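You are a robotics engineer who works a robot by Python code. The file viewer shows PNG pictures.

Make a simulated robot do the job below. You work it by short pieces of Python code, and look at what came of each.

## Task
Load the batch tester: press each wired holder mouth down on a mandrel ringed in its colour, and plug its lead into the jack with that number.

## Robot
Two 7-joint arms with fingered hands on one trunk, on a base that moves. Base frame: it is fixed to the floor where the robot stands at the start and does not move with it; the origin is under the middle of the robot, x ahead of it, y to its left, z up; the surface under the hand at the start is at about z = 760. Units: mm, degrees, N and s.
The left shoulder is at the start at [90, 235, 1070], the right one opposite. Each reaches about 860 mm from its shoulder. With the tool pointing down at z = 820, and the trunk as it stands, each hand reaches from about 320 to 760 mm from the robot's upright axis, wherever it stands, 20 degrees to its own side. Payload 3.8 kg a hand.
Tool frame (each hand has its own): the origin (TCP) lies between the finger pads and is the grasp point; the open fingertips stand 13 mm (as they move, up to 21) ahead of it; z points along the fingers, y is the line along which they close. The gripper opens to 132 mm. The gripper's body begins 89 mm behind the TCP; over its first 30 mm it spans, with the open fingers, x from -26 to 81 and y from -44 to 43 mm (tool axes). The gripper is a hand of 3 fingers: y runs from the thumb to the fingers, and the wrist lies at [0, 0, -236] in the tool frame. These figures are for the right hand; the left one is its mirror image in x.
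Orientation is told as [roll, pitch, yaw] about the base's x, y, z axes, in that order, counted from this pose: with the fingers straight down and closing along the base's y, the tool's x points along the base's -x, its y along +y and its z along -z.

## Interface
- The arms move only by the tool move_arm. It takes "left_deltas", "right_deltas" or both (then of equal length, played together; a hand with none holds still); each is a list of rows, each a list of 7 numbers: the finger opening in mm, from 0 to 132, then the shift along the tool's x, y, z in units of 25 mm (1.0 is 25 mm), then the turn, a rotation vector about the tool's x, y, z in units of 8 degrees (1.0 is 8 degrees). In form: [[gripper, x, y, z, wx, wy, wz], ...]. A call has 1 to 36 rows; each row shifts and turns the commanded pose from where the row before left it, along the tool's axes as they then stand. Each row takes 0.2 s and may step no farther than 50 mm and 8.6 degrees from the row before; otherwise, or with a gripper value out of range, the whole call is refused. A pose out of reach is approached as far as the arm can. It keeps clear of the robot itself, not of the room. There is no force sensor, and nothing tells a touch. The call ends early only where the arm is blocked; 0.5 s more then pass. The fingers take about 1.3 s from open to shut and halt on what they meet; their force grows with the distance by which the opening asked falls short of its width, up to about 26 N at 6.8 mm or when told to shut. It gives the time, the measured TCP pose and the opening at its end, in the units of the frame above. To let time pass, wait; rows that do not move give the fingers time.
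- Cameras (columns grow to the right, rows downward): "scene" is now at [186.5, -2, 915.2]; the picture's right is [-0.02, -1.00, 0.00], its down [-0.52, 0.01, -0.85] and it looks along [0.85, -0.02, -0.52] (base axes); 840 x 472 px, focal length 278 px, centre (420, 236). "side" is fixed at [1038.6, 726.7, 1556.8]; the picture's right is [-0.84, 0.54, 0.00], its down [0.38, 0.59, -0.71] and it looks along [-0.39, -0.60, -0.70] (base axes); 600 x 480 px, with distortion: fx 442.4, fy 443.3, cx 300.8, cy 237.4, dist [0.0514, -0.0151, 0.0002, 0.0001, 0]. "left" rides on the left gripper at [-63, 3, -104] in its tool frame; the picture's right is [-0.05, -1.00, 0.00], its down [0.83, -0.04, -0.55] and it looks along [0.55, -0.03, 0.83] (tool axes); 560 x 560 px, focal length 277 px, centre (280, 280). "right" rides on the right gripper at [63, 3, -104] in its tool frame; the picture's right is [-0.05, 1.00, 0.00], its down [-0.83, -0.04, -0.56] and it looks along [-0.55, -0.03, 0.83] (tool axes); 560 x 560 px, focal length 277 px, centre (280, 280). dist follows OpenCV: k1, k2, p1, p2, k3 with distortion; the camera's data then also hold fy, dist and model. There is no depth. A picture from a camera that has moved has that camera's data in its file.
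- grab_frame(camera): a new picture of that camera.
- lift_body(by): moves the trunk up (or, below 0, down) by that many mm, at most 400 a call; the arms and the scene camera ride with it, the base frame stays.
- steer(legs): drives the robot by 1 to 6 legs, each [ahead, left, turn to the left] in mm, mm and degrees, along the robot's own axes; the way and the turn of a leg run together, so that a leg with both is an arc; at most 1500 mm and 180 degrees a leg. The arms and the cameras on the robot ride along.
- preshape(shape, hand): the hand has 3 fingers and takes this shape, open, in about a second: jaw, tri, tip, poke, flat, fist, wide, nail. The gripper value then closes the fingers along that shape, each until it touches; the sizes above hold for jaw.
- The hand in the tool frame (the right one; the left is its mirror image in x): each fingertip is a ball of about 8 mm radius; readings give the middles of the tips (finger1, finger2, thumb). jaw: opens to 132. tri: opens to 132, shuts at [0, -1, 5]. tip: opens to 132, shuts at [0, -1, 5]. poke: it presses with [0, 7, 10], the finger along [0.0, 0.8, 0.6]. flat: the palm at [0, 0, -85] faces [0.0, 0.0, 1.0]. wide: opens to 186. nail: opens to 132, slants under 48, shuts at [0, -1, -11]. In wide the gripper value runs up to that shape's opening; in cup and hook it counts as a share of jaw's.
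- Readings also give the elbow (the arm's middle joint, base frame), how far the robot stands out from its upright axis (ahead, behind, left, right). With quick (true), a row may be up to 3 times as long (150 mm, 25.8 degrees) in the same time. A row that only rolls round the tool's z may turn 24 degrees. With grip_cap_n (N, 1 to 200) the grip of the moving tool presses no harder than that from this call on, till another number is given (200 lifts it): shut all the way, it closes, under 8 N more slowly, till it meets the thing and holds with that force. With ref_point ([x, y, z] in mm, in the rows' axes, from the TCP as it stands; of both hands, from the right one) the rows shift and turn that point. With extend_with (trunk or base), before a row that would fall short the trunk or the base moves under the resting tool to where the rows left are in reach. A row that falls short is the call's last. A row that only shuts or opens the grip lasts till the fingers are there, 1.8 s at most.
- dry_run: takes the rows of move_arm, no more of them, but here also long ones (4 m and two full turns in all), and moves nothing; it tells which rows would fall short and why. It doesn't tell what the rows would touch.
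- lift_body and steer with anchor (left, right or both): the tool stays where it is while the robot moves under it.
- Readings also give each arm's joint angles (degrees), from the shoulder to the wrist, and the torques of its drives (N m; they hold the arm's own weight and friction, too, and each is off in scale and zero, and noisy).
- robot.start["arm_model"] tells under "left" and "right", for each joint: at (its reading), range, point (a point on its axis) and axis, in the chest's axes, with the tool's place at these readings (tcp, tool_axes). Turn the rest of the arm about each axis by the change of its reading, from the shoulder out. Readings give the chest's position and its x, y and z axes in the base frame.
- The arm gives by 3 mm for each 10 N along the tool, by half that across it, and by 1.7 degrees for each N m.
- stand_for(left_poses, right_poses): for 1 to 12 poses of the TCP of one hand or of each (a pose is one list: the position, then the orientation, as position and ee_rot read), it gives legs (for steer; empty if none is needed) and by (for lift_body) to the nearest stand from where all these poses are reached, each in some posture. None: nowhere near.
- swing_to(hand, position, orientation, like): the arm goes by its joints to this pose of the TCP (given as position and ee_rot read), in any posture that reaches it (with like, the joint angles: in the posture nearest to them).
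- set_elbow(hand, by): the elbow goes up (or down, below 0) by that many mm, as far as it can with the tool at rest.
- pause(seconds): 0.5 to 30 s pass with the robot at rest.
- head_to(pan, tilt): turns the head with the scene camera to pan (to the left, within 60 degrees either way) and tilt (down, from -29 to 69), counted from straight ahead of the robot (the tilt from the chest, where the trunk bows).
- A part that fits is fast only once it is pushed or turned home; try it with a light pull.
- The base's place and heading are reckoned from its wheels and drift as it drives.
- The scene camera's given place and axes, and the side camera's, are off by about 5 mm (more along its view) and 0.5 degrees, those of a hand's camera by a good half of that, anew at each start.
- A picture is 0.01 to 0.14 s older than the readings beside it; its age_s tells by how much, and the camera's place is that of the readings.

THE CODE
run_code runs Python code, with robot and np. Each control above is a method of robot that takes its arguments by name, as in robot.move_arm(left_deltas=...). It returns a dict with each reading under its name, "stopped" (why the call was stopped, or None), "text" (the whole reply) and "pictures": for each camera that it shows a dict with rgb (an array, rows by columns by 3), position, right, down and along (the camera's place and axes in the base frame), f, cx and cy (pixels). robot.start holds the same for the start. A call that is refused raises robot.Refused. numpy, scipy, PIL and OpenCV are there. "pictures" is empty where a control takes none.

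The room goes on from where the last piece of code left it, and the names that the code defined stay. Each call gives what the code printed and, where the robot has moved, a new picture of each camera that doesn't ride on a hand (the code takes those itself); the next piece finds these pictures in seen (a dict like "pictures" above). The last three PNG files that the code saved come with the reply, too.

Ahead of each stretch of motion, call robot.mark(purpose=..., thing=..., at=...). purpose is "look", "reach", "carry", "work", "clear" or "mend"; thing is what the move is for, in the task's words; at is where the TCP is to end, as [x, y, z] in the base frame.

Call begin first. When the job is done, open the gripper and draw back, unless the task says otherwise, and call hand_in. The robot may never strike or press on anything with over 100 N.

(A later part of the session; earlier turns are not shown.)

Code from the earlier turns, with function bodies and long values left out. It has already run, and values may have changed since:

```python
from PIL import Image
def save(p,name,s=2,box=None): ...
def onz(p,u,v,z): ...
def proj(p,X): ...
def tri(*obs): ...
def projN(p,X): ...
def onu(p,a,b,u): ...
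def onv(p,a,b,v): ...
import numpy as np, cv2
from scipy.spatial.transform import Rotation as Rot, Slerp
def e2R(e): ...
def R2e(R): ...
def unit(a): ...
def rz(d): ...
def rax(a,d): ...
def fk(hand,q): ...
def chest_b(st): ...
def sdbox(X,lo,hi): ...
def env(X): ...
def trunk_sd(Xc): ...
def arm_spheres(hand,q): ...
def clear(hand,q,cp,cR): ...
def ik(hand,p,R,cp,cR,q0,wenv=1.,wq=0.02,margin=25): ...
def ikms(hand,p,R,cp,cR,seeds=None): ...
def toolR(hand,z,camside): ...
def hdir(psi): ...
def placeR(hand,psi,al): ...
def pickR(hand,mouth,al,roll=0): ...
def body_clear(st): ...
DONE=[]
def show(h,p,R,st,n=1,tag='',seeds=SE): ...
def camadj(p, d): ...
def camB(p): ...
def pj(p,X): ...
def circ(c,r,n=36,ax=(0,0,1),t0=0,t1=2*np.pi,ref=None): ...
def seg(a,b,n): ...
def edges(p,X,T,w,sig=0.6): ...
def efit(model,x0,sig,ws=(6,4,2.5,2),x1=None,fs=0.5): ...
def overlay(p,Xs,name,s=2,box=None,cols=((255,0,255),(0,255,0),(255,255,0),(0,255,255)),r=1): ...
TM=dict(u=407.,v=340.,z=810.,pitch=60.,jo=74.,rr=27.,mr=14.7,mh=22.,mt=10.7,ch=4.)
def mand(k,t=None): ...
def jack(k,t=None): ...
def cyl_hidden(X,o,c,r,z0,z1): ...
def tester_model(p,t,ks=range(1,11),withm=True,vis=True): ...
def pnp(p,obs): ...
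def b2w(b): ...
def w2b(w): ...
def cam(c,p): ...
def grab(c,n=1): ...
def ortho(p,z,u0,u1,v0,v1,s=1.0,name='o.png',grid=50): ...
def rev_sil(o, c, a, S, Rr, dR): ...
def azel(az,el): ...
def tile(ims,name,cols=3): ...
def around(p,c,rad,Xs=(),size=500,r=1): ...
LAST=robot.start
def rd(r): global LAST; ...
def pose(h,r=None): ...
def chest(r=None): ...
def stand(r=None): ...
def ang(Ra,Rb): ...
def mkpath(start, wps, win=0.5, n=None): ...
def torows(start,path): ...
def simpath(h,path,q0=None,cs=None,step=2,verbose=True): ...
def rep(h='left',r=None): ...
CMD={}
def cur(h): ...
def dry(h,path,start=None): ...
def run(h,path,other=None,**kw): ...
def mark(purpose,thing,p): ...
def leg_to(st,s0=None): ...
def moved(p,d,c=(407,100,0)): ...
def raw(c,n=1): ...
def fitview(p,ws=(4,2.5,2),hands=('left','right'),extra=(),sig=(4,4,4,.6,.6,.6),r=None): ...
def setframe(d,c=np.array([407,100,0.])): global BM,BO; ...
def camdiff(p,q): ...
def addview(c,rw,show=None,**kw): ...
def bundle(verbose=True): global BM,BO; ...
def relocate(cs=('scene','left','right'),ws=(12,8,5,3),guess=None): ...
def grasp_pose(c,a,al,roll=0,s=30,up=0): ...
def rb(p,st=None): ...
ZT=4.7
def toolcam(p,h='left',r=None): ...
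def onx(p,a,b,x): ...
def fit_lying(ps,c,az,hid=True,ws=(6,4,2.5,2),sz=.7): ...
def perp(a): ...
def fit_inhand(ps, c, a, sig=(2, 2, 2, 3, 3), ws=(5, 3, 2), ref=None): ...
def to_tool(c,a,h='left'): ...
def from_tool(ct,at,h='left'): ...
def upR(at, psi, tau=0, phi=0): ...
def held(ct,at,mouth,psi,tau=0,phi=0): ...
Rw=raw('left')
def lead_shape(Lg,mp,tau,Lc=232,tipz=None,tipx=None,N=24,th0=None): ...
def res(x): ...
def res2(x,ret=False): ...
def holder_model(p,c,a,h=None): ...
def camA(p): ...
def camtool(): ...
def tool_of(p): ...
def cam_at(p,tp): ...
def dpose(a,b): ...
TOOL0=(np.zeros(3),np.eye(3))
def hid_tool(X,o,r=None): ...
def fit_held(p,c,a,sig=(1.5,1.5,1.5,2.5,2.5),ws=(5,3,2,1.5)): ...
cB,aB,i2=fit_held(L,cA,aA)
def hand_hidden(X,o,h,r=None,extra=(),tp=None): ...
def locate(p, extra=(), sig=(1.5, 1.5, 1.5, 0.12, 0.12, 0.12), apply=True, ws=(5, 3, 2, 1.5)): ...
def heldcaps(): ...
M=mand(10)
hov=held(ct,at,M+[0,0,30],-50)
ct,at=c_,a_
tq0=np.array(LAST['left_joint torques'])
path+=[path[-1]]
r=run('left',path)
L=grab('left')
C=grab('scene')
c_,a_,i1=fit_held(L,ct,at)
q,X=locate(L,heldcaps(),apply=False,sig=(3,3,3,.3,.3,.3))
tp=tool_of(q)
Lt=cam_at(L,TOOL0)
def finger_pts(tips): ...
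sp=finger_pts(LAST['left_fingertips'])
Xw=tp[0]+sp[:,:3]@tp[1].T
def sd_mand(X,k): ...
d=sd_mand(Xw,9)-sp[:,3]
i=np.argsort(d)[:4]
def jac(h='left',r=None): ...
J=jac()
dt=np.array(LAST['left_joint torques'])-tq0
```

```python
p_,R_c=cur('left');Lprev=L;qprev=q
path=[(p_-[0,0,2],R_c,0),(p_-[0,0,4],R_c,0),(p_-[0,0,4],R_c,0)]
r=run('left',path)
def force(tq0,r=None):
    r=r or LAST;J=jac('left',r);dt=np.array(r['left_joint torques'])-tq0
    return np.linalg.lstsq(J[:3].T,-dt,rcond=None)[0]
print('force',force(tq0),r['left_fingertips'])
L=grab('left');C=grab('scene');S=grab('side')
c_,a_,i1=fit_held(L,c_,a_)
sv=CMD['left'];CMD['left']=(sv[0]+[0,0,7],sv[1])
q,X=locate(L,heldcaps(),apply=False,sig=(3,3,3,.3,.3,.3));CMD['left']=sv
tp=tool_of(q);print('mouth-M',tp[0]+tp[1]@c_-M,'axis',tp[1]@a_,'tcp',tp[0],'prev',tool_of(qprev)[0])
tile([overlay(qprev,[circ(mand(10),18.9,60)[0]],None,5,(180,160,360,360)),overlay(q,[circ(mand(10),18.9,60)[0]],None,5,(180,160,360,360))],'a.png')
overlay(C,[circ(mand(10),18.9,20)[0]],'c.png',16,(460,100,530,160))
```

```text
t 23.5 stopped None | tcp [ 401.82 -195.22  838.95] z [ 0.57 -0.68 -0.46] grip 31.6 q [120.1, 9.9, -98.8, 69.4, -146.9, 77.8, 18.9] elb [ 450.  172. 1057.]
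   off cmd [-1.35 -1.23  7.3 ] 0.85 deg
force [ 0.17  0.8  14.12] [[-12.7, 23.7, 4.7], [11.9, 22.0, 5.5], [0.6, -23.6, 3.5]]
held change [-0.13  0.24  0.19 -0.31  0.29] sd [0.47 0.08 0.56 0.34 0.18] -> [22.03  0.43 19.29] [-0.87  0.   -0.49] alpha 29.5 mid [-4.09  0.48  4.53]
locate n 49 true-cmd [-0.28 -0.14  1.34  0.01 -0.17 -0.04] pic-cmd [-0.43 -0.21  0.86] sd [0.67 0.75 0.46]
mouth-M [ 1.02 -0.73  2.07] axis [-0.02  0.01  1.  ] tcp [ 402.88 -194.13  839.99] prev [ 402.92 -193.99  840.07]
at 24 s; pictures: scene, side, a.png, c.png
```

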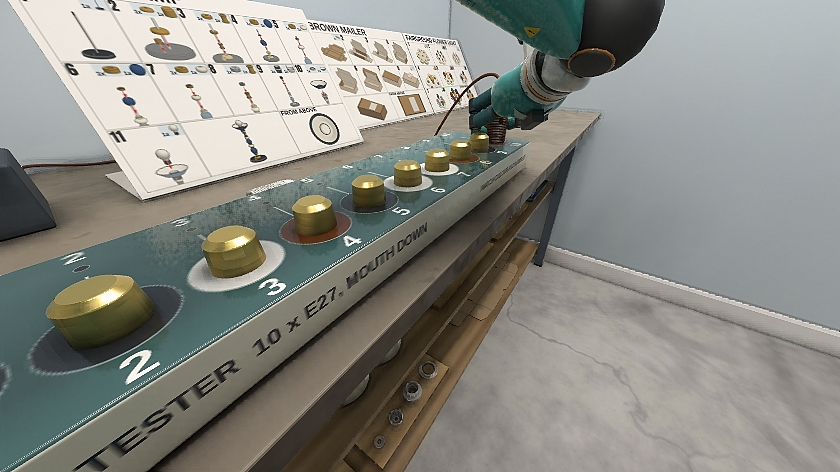

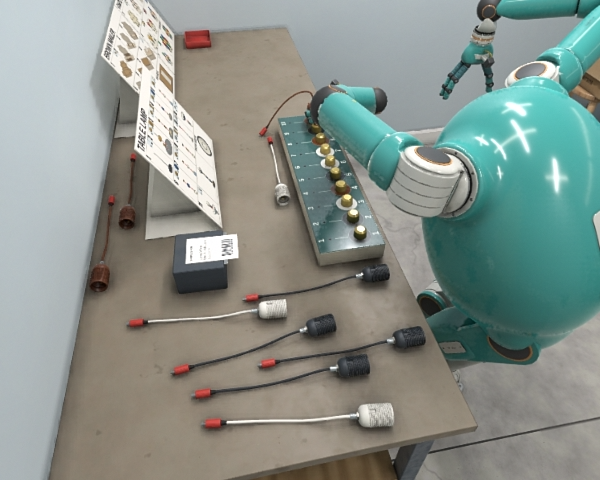

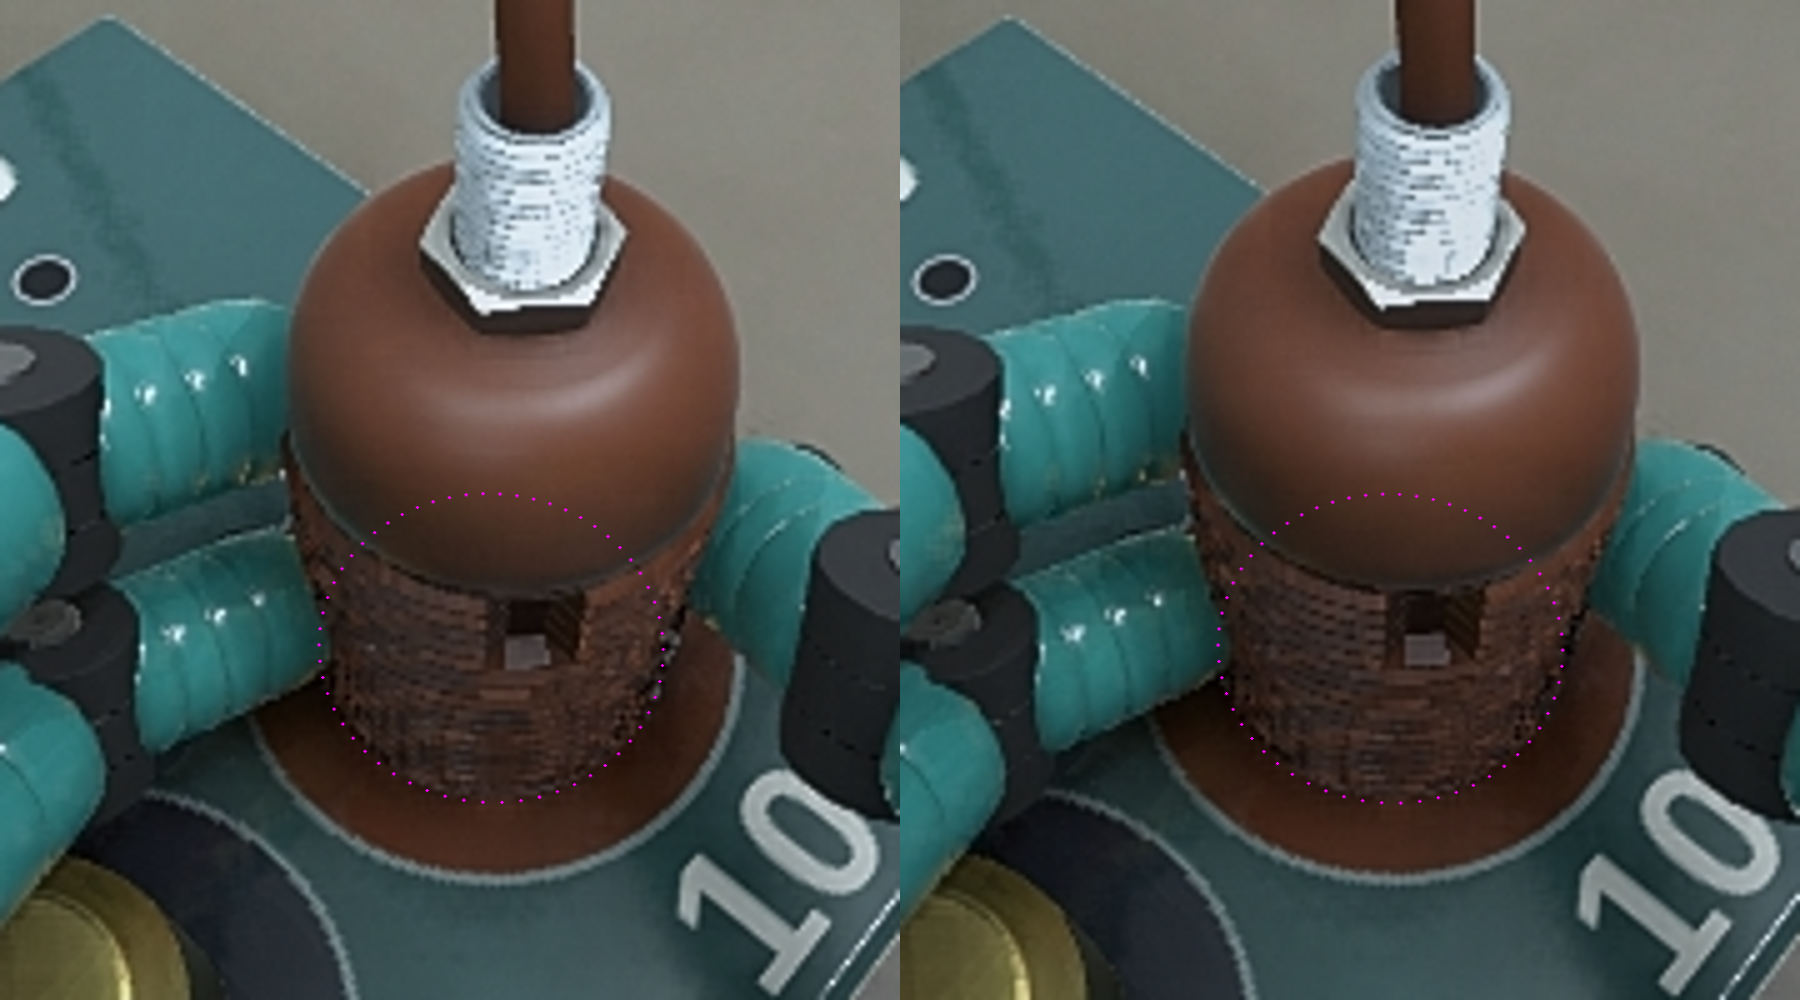

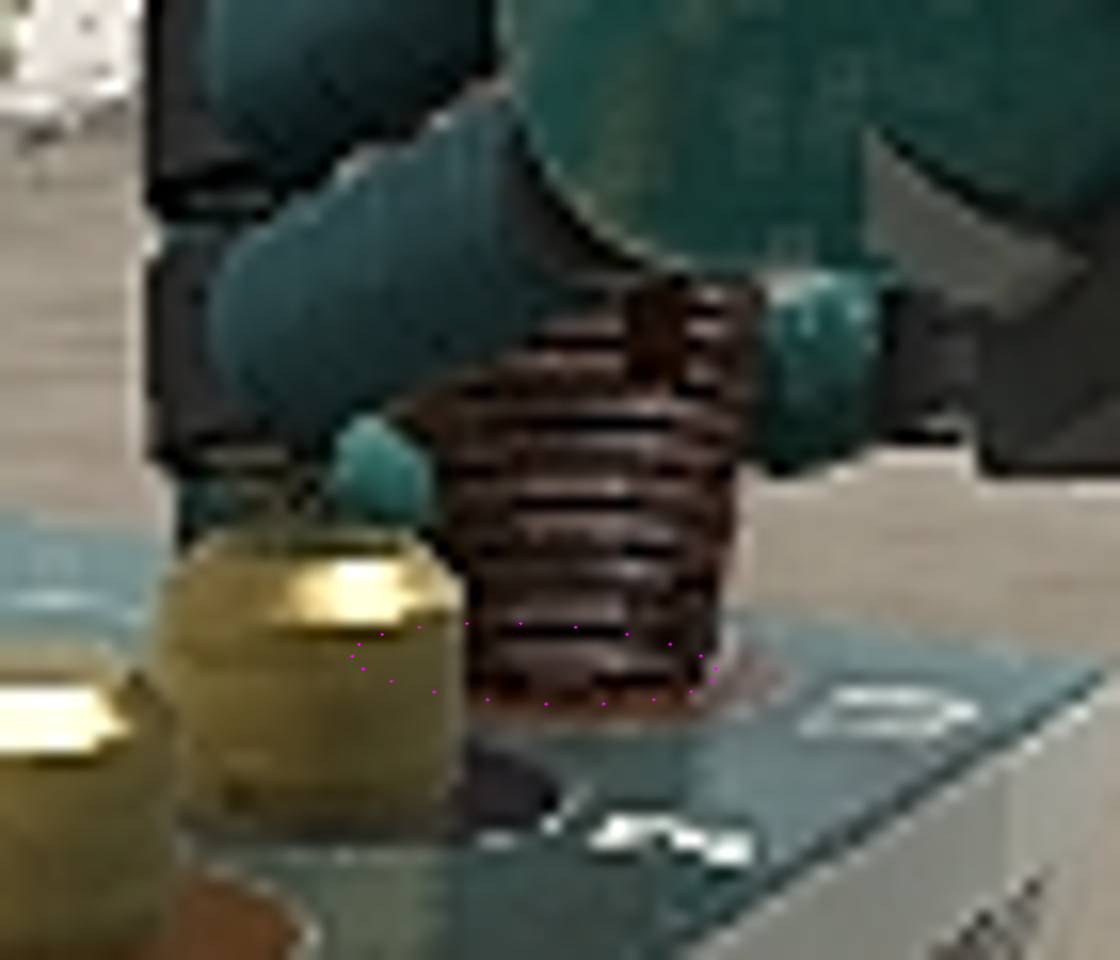

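```python
lib7=r'''
PM=dict(r=7.5,l=26.,rp=2.7,lp=8.,rb=4.,lb=8.,rc=2.7)
def plug_model(p,c,a,m=None,pin=True):
    m=m or PM;o=p['position'];Xs=[];Ts=[];Ws=[]
    def add(X,T,W): Xs.append(X);Ts.append(T);Ws.append(W+np.zeros(len(X)))
    add(*rev_sil(o,c,a,np.linspace(1.5,m['l']-1.5,10),m['r'],0))
    for s,sg in ((0,-1),(m['l'],1)):
        cc=c+a*s;X,T=circ(cc,m['r']-.3,20,a,ref=o-cc);near=((X-cc)*(o-X)).sum(1)>0;face=sg*((o-cc)@a)>0
        if face:
            w=np.where(near,.35,1.);rad=(X-cc);side=np.abs(rad@unit(np.cross(a,o-cc)));w[(~near)&(side<(m['rb']+.5 if sg>0 else m['rp']+.5))]=0
        else: w=near*1.
        add(X,T,w)
    v=unit(o-c)@a;tn=np.sqrt(1-v*v)/max(abs(v),1e-3)
    S=np.linspace(m['l']+1.5,m['l']+m['lb']-1,4);X,T,W=rev_sil(o,c,a,S,m['rb']+(3.1-m['rb'])*(S-m['l'])/m['lb'],0);add(X,T,W*.6*np.tile((v>0)|((S-m['l'])*tn>m['r']),2))
    S=np.linspace(m['l']+m['lb']+2,m['l']+m['lb']+10,4);X,T,W=rev_sil(o,c,a,S,m['rc'],0);add(X,T,W*.3*np.tile((v>0)|((S-m['l'])*tn>m['r']),2))
    S=np.linspace(-1.5,-m['lp']+1.5,4);X,T,W=rev_sil(o,c,a,S,m['rp'],0);add(X,T,W*.4*pin*np.tile((v<0)|(-S*tn>m['r']),2))
    return np.concatenate(Xs),np.concatenate(Ts),np.concatenate(Ws)
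def behind_tester(X,o):
    d=o-X;t=(809.4-X[:,2])/d[:,2];Q=X+t[:,None]*d
    return (X[:,2]<809)&(Q[:,0]<516)&(Q[:,0]>354)&(Q[:,1]>-240)&(Q[:,1]<383)
def fit_plug(ps,c,a,sig=(5,5,5,15,15),ws=(5,3,2,1.5),hide=None,size=560,floor=None):
    e1,e2=perp(a)
    def ca(x):
        a2=unit(a+np.radians(x[3])*e1+np.radians(x[4])*e2);return c+13*a+x[:3]-13*a2,a2
    ks=[]
    for i,p in enumerate(ps):
        edges(p,*circ(c,5,2),2);X=plug_model(p,c,a)[0];k=~behind_tester(X,p['position'])
        if hide and hide[i] is not None: k&=~hide[i](X)
        ks.append(k)
    def model(x):
        out=[]
        for p,k in zip(ps,ks):
            X,T,W=plug_model(p,*ca(x));out.append((p,X,T,W*k))
        return out
    x,sd=efit(model,np.zeros(5),sig,ws);c2,a2=ca(x)
    print('plug mid',c2+13*a2,'axis',a2,'az %.0f el %.0f'%(np.degrees(np.arctan2(a2[1],a2[0])),np.degrees(np.arcsin(a2[2]))),'tip',c2-PM['lp']*a2,'sd',sd)
    return c2,a2,[around(p,c2+13*a2,32,[X[W>0]],size,r=1.3) for p,X,T,W in model(x)]
'''
open('lib7.py','w').write(lib7);exec(lib7)
Lh=cam('left',Rw)   # the first hover picture
def model(x):
    m=dict(PM,r=x[3],l=x[4],rp=x[5],rc=x[6]);X,T,W=plug_model(Lh,np.array([x[0],x[1],759.7+x[3]]),hdir(x[2]),m);return [(Lh,X,T,W)]
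x,sd=efit(model,[547.8,-186,90,7.5,26,2.7,2.7],[4,4,5,1,3,1,1],(3,2,1.5));print(x,sd)
_,X,T,W=model(x)[0]
save(q,'b.png',12,(120,140,200,210));save(S,'c.png',14,(245,85,325,150))
Image.fromarray(around(Lh,[548,-173,767],30,[X[W>0],np.array([x[0],x[1],767.2])-8*hdir(x[2])],700)).save('a.png')
```

```text
[ 547.78 -186.58   88.51    7.54   25.73    2.08    2.42] [0.29 0.27 0.85 0.14 0.57 0.59 0.57]
at 24 s; pictures: b.png, c.png, a.png
```

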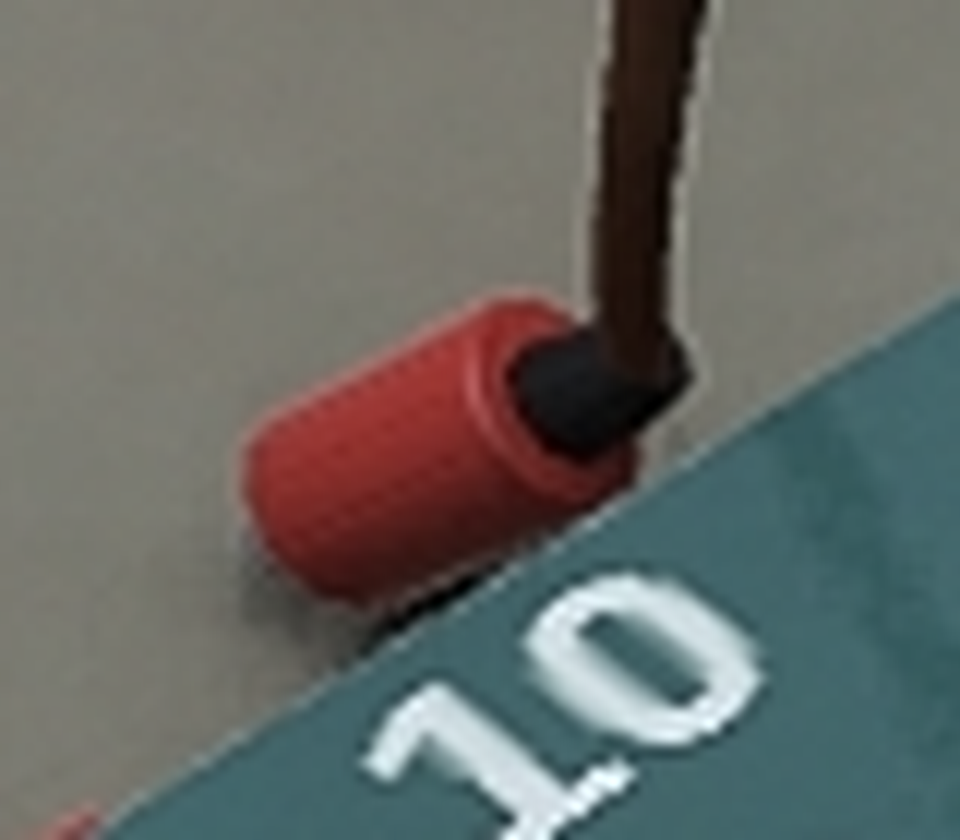

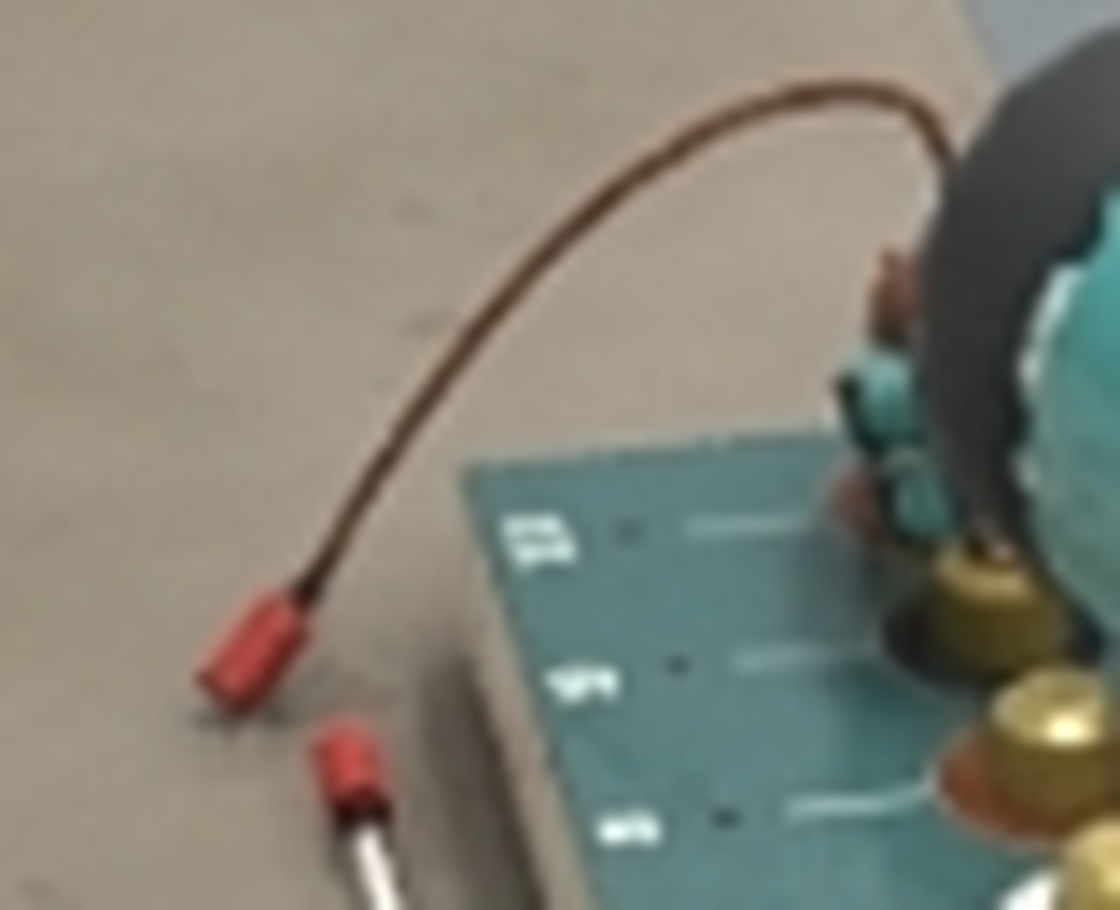

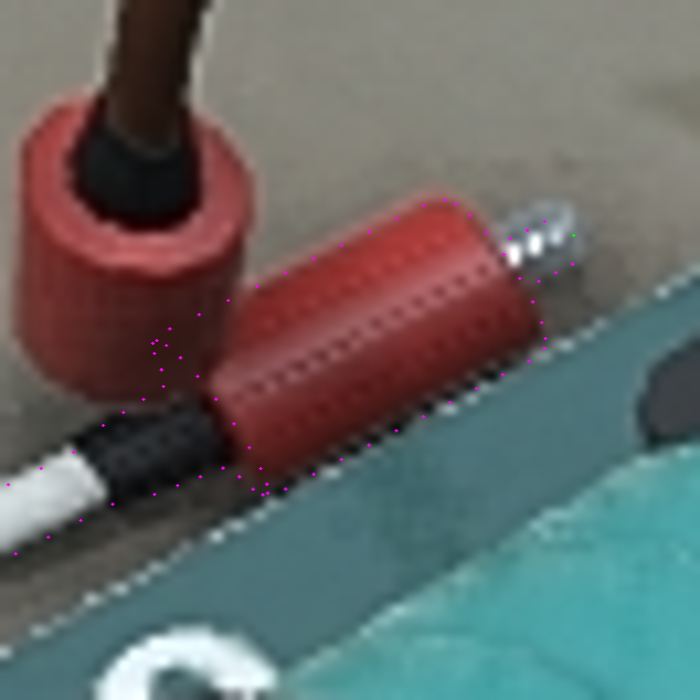

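```python
PM.update(r=7.4,l=25.6,rp=2.7,lp=8.,rb=4.2,lb=9.5,rc=2.7)
A_=tri((q,120+555/12,140+395/12),(S,245+288/14,85+610/14));B_=tri((q,120+322/12,140+520/12),(S,245+222/14,85+692/14));print(A_,B_,np.linalg.norm(A_[0]-B_[0]))
pc,pa,ims=fit_plug([q,S],B_[0],unit(A_[0]-B_[0]),ws=(3,2,1.5));tile(ims,'a.png')
```

```text
(array([ 556.53, -227.68,  780.28]), [0.8, 0.8]) (array([ 574.18, -215.12,  767.27]), [1.5, 1.5]) 25.26922832912582
plug mid [ 566.04 -222.43  771.04] axis [-0.69 -0.5   0.53] az -144 el 32 tip [ 580.47 -211.95  759.96] sd [0.55 0.34 0.48 0.74 2.38]
at 24 s; pictures: a.png
```

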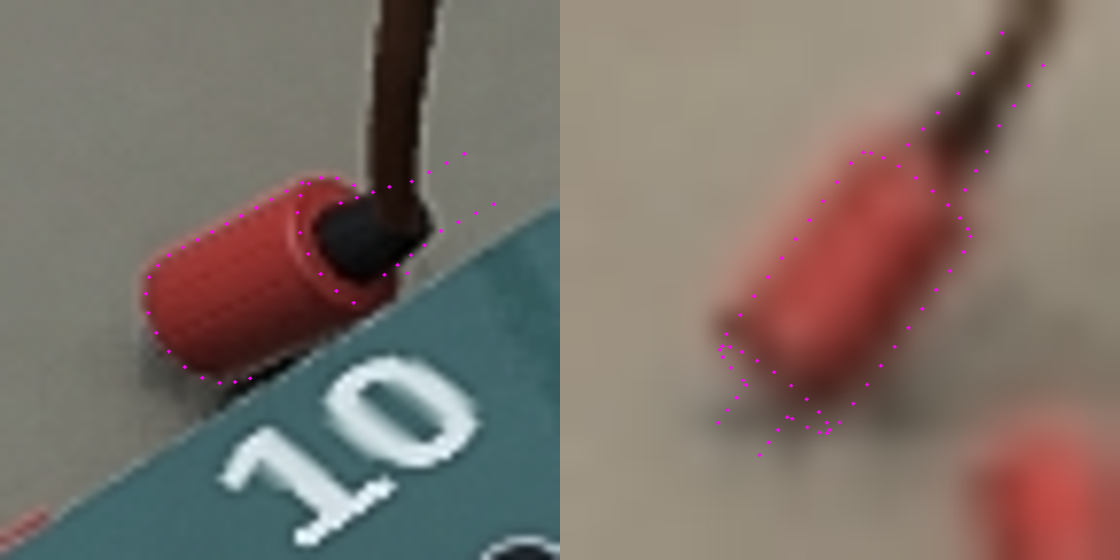

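```python
seat_tcp=tp[0].copy();p_,R_c=cur('left');dz=seat_tcp[2]-p_[2];print(dz)
path=[(p_+[0,0,dz*.5],R_c,0),(p_+[0,0,dz],R_c,0),(p_+[0,0,dz+2.5],R_c,0),(p_+[0,0,dz+2.5],R_c,0)]
mark('work','brown holder',path[-1][0])
r=run('left',path);print('force',force(tq0))
L=grab('left')
c_,a_,i1=fit_held(L,c_,a_)
q,X=locate(L,heldcaps(),apply=False,sig=(3,3,3,.3,.3,.3))
tp=tool_of(q);print('mouth-M',tp[0]+tp[1]@c_-M,'axis',tp[1]@a_,'tcp',tp[0],'seated',seat_tcp)
```

```text
8.335831555761729
t 24.4 stopped None | tcp [ 401.1  -194.74  839.85] z [ 0.57 -0.68 -0.47] grip 31.3 q [120.5, 10.3, -98.4, 69.9, -145.9, 77.8, 18.2] elb [ 448.  170. 1057.]
   off cmd [-2.07 -0.75 -2.63] 0.29 deg
force [-0.67  0.3  -3.4 ]
held change [-0.32 -0.14 -0.63  0.18 -0.35] sd [0.42 0.07 0.48 0.35 0.16] -> [21.66  0.11 18.74] [-0.87  0.01 -0.49] alpha 29.7 mid [-4.41  0.34  3.9 ]
locate n 51 true-cmd [-0.3   0.2  -2.    0.1  -0.01 -0.2 ] pic-cmd [-0.77 -0.51 -1.02] sd [0.67 0.74 0.45]
mouth-M [ 0.47 -0.33  3.14] axis [-0.01  0.02  1.  ] tcp [ 402.87 -193.79  840.49] seated [ 402.88 -194.13  839.99]
at 24 s; pictures: scene, side
```

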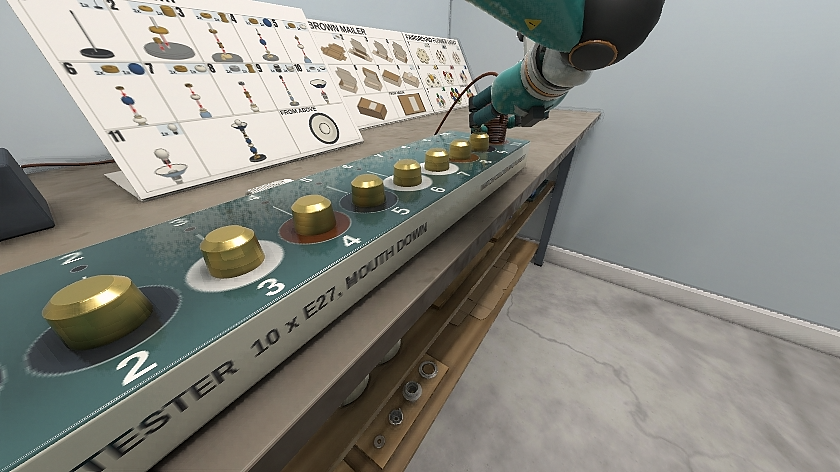

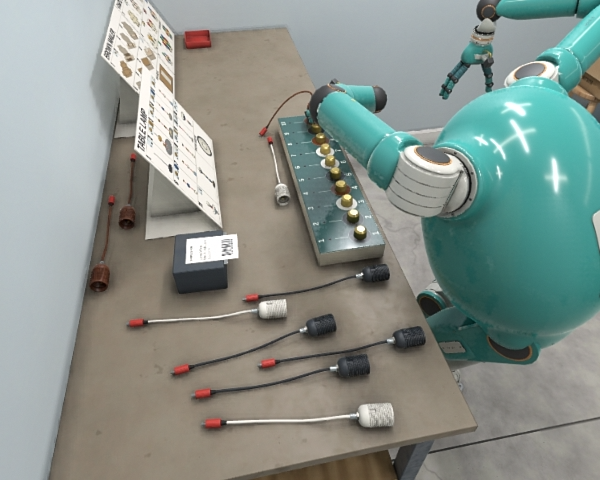

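```python
lib8=r'''
def finger_joints(t,thumb):
    w=abs(t[1])
    if thumb: return np.array([t[0],-(31.8+.8*(w-23.6)),-16.]),np.array([t[0],-(51.5+.23*(w-23.6)),-45.]),np.array([t[0],-30,-98.])
    return np.array([t[0],38+.55*(w-22.5)+.004*max(0,w-31)**2,-12.5-min(5,.22*(w-22.5))]),np.array([t[0],46.5+.25*(w-22.5),-47.]),np.array([t[0],24,-100.])
def tips_for(g): w=g/2+8.3;return np.array([[-12,w,4.8],[12,w,4.8],[0,-w-.3,4]])
def hand_pts(tips):
    sp=[]
    for i,t in enumerate(tips):
        t=np.array(t,float);k1,k2,k3=finger_joints(t,i==2)
        for a,b,r0,r1 in ((t,k1,8,8.3),(k1,k2,9,9.5),(k2,k3,10.5,11.5)):
            for s in np.linspace(0,1,6): sp.append([*(a+(b-a)*s),r0+(r1-r0)*s])
        for k,rr,hl in ((k1,9,9),(k2,11,11)):
            for th in np.linspace(0,2*np.pi,12,endpoint=False):
                for e in (-hl,hl): sp.append([k[0]+e,k[1]+rr*np.cos(th),k[2]+rr*np.sin(th),0])
    for y in (-16,0,16): sp.append([0,y,-112,28]);sp.append([0,y*.8,-138,28])
    for z in (-90,-115,-135): sp.append([36,0,z,12])
    sp+=[[-68,3,-110,15],[-50,3,-122,9],[0,0,-175,36],[0,0,-236,46]]
    return np.array(sp,float)
def hid_tool(X,o,r=None):
    r=r or LAST;caps=[]
    for i,t in enumerate(r['left_fingertips']):
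        t=np.array(t);k1,k2,k3=finger_joints(t,i==2)
        caps+=[(t,k1,9.),(k1-[7,0,0],k1+[7,0,0],9.5),(k1,k2,10.5),(k2-[7,0,0],k2+[7,0,0],11.5),(k2,k3,12)]
    caps.append((np.array([0,-22,-112.]),np.array([0,22,-112.]),29))
    d=X-o;Ln=np.linalg.norm(d,axis=1);d=d/Ln[:,None];hid=np.zeros(len(X),bool)
    for a,b,rr in caps:
        for s in np.linspace(0,1,10):
            c=a+(b-a)*s-o;t=d@c;hid|=(t>0)&(t<Ln)&(c@c-t*t<rr*rr)
    return hid
def sd_mand(X,k):
    c=mand(k);rr=np.hypot(X[:,0]-c[0],X[:,1]-c[1]);z=X[:,2]-c[2]
    def cyl(r,h): a=rr-r;b=z-h;return np.hypot(np.maximum(a,0),np.maximum(b,0))+np.minimum(np.maximum(a,b),0)
    if k in DONE: return np.minimum(np.minimum(cyl(19,45),np.hypot(rr,z-43)-19),cyl(6,75))
    return np.maximum(cyl(15.1,22.3),(rr-9.8)*.62+(z-22.3)*.78)
OBS={}
def near(X):
    d={k:v for k,v in env(X).items() if k not in ('mand','arcs')}
    for k in range(1,11): d['m%d'%k]=sd_mand(X,k)
    for n,(pts,rr) in OBS.items(): d[n]=np.linalg.norm(X[:,None]-pts[None],axis=2).min(1)-rr
    return d
def check(path,start=None,skip=(),lim=12,g0=None,shift=(0,0,0)):
    prev=start or cur('left');best={};g=g0 if g0 is not None else LAST['left_gripper_width']
    for i,(p,R,gi) in enumerate(path):
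        g=gi if gi>0 else g;sp=hand_pts(tips_for(g))
        for s in (.34,.67,1):
            pp=prev[0]+(p-prev[0])*s+np.array(shift);RR=R if s==1 else Slerp([0,1],Rot.from_matrix([prev[1],R]))(s).as_matrix()
            for k,v in near(pp+sp[:,:3]@RR.T).items():
                v=v-sp[:,3];j=v.argmin()
                if k not in skip and v[j]<best.get(k,(lim,))[0]: best[k]=(round(float(v[j]),1),i,np.round(sp[j,:3]).astype(int).tolist())
        prev=(p,R)
    print('hand clearance',best)
def plug_grasp(pc,pa,al=35,roll=0,s=18.7):
    R=pickR('left',-pa,al,roll);return pc+s*pa-ZT*R[:,2],R
def line(a,b,n=12): return np.array(a,float)+np.outer(np.linspace(0,1,n),np.array(b,float)-a)
def arc_pts(k,end,dirend,n=30):
    a=mand(k)+[0,0,74];t=np.linspace(0,1,n)[:,None];b=a+[0,0,70];c=end+dirend*70
    return (1-t)**3*a+3*t*(1-t)**2*b+3*t*t*(1-t)*c+t**3*end
'''
open('lib8.py','w').write(lib8);exec(lib8)
DONE[:]=[10]
pc0=pc+[0,0,1.];pgp,Rgp=plug_grasp(pc0,pa);print(pgp,Rgp[:,2],-Rgp[:,0],Rgp[:,1])
OBS={'lead':(arc_pts(10,pc0+35*pa,unit([-.55,.05,.83])),2.7),'W3':(line([548,-194,767],[548,-161,767]),7.5),'W3lead':(line([548,-161,764],[556,68,775],40),2.7)}
overlay(S,[OBS['lead'][0]],'a.png',10,(245,75,335,150));overlay(q,[OBS['lead'][0]],'b.png',2)
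st2=np.array([119,220,-53.9]);dv=np.array([0,stand()[1]-st2[1],0])
p_,R_c=cur('left');pr=seat_tcp-[0,0,2]
prepl=pgp-65*Rgp[:,2]
path1=[(pr,R_c,0),(pr+[0,0,2],R_c,45)]
Rm=Slerp([0,1],Rot.from_matrix([R_c,Rgp]))
path2=mkpath(path1[-1][:2],[(seat_tcp+[-4,6,22],R_c,45,90),(seat_tcp+[-15,70,60],Rm(.15).as_matrix(),45,200),(prepl+dv+[-60,0,40],Rm(.7).as_matrix(),32,200),(prepl+dv,Rgp,32,200)],win=.5)
check(path1+path2,g0=44);qq=simpath('left',path2,step=3);dry('left',path1+path2)
print('after the step')
path3=mkpath((prepl,Rgp),[(pgp,Rgp,32,100)]);check(path3,(prepl+dv,Rgp));qq=simpath('left',path3,qq,chest_b(st2),step=3)
```

```text
[ 561.92 -225.43  779.74] [ 0.04  0.03 -1.  ] [-0.81 -0.59 -0.05] [ 0.59 -0.81 -0.  ]
hand clearance {'tester': (7.3, 0, [12, 30, 5]), 'm9': (-0.4, 0, [12, 45, -27]), 'm10': (3.3, 0, [-12, 30, 5])}
2 [ 397. -173.  870.] [ 124.   16.  -97.   80. -143.   80.   16.] e0.0 ('arcs', 'cam', 56) [ 475.  181. 1089.]
5 [ 406. -109.  897.] [ 129.   33.  -95.  102. -130.   74.   -3.] e0.0 ('arcs', 'cam', 98) [ 545.  227. 1145.]
8 [449. -72. 892.] [ 129.   45.  -94.  104. -113.   63.  -36.] e0.0 ('arcs', 'cam', 106) [ 595.  276. 1158.]
11 [492. -37. 885.] [126.  52. -90.  98. -94.  66. -75.] e0.0 ('arcs', 'cam', 116) [ 620.  304. 1151.]
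14 [534. -30. 861.] [ 122.   47.  -88.   79.  -82.   77. -111.] e0.0 ('arcs', 'cam', 101) [ 609.  283. 1128.]
17 [559. -30. 845.] [ 121.   41.  -89.   65.  -79.   85. -130.] e0.0 ('arcs', 'cam', 94) [ 589.  257. 1113.]
20 rows; every row is in reach
left fingertips at the last pose, as now bent (base frame): [[513.0, -260.0, 839.0], [536.0, -253.0, 840.0], [512.0, -212.0, 842.0]]
after the step
hand clearance {'W3': (-1.1, 5, [0, -25, 4]), 'tester': (5.9, 5, [-11, -57, -35]), 'table': (6.3, 5, [-12, 24, 5])}
2 [ 560. -226.  812.] [ 118.   40.  -90.   65.  -81.   82. -131.] e0.0 ('arcs', 'hand', 26) [ 587.   59. 1097.]
5 [ 562. -225.  780.] [ 115.   39.  -91.   64.  -82.   79. -131.] e0.0 ('arcs', 'hand', 24) [ 587.   57. 1080.]
at 24 s; pictures: scene, side, a.png, b.png
```

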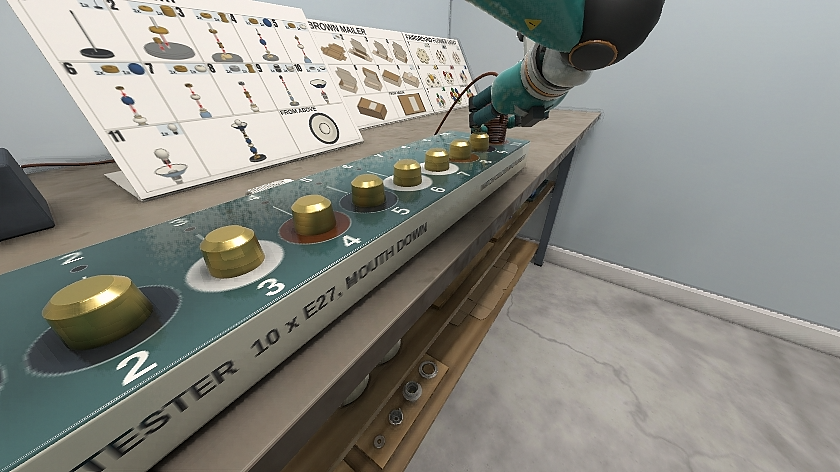

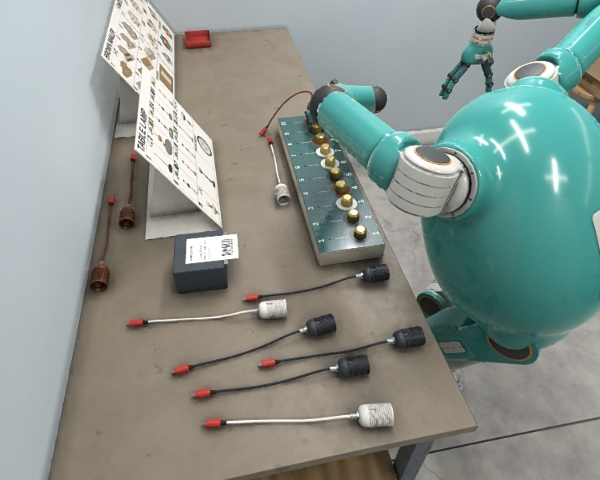

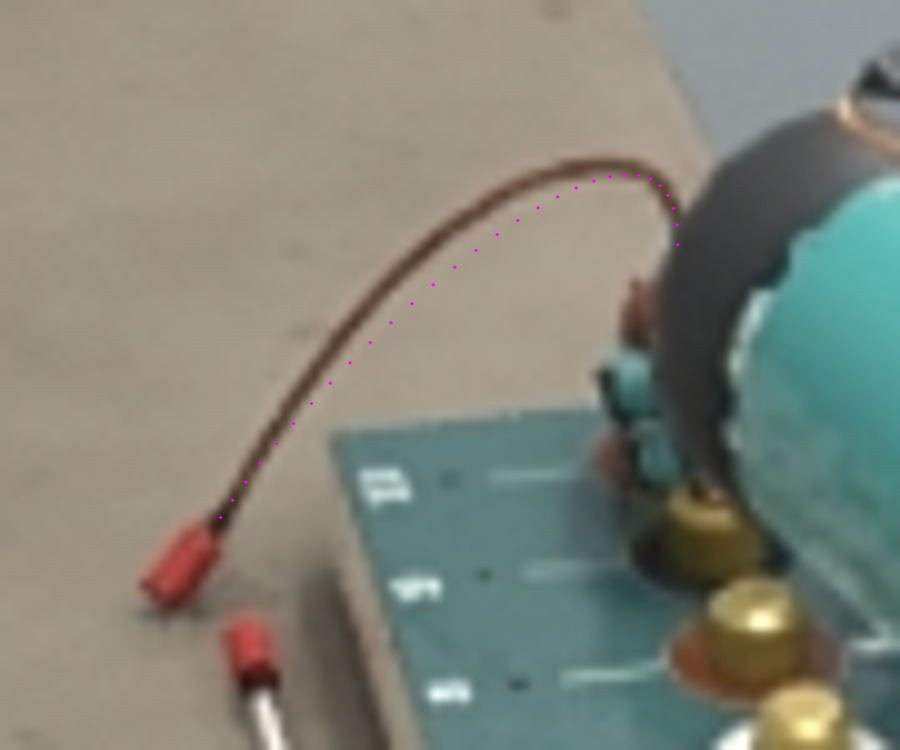

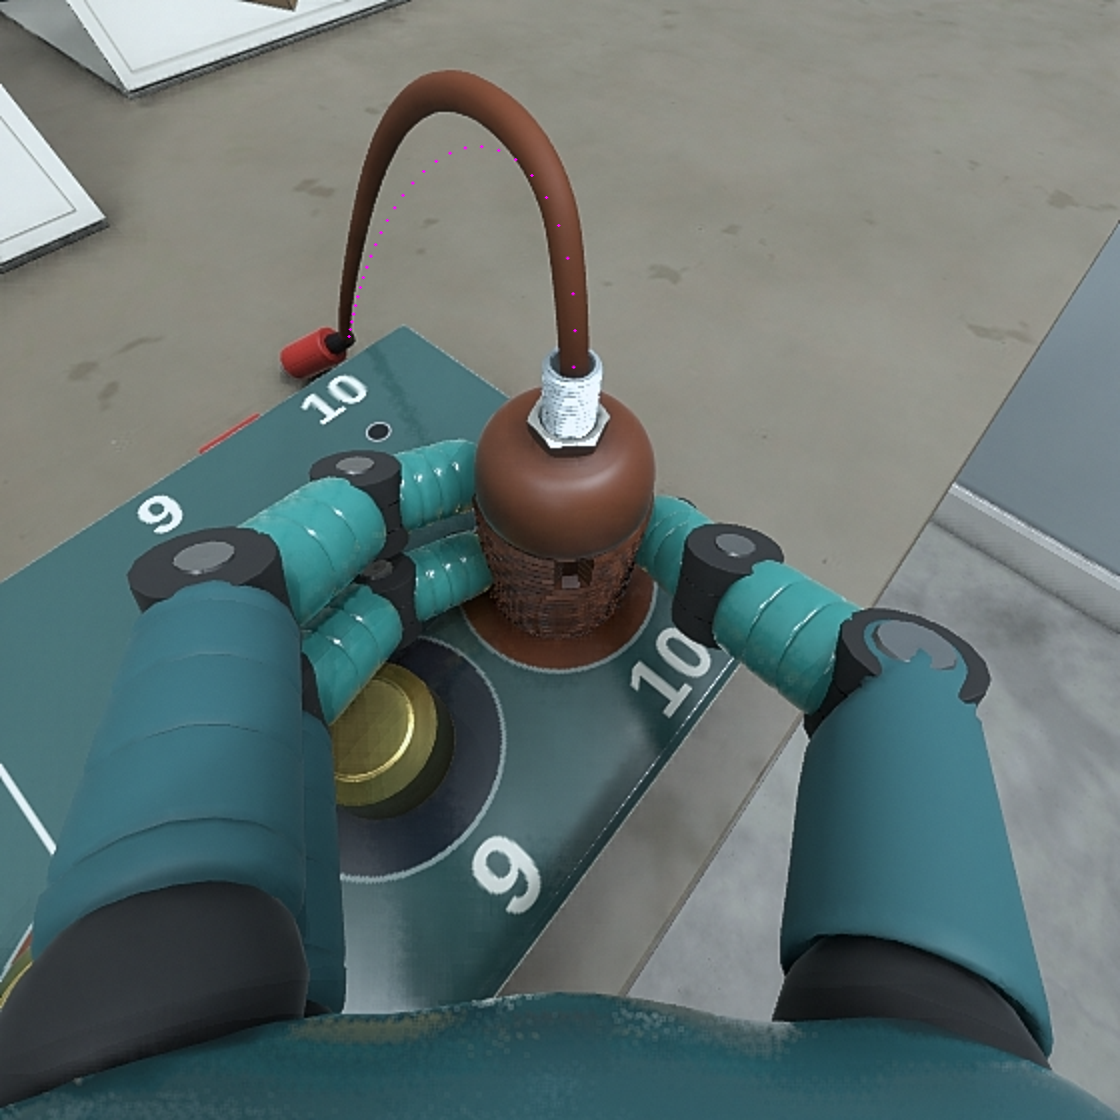

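```python
path1=[(seat_tcp-[0,0,3],R_c,0),(seat_tcp+[0,0,1],R_c,0),(seat_tcp+[0,0,1],R_c,44)]
path2=mkpath(path1[-1][:2],[(seat_tcp+[-3,4,22],R_c,44,90),(seat_tcp+[-15,70,60],Rm(.15).as_matrix(),44,200),(prepl+dv+[-60,0,40],Rm(.7).as_matrix(),30,200),(prepl+dv,Rgp,30,200)],win=.5)
mark('clear','brown holder',path2[4][0])
r=run('left',path1+path2)
L=grab('left');C=grab('scene');S=grab('side');Lpre1=L
save(L,'a.png',2.2);overlay(C,[circ(mand(10),18.9,20)[0]],'c.png',16,(460,90,530,160))
```

```text
t 29.9 stopped None | tcp [556.42 -30.58 844.15] z [ 0.04  0.04 -1.  ] grip 30.0 q [123.4, 39.6, -95.1, 64.3, -75.0, 81.7, -130.9] elb [ 582.  251. 1125.]
   off cmd [-2.62 -0.33 -0.5 ] 0.40 deg
at 30 s; pictures: scene, side, a.png, c.png
```

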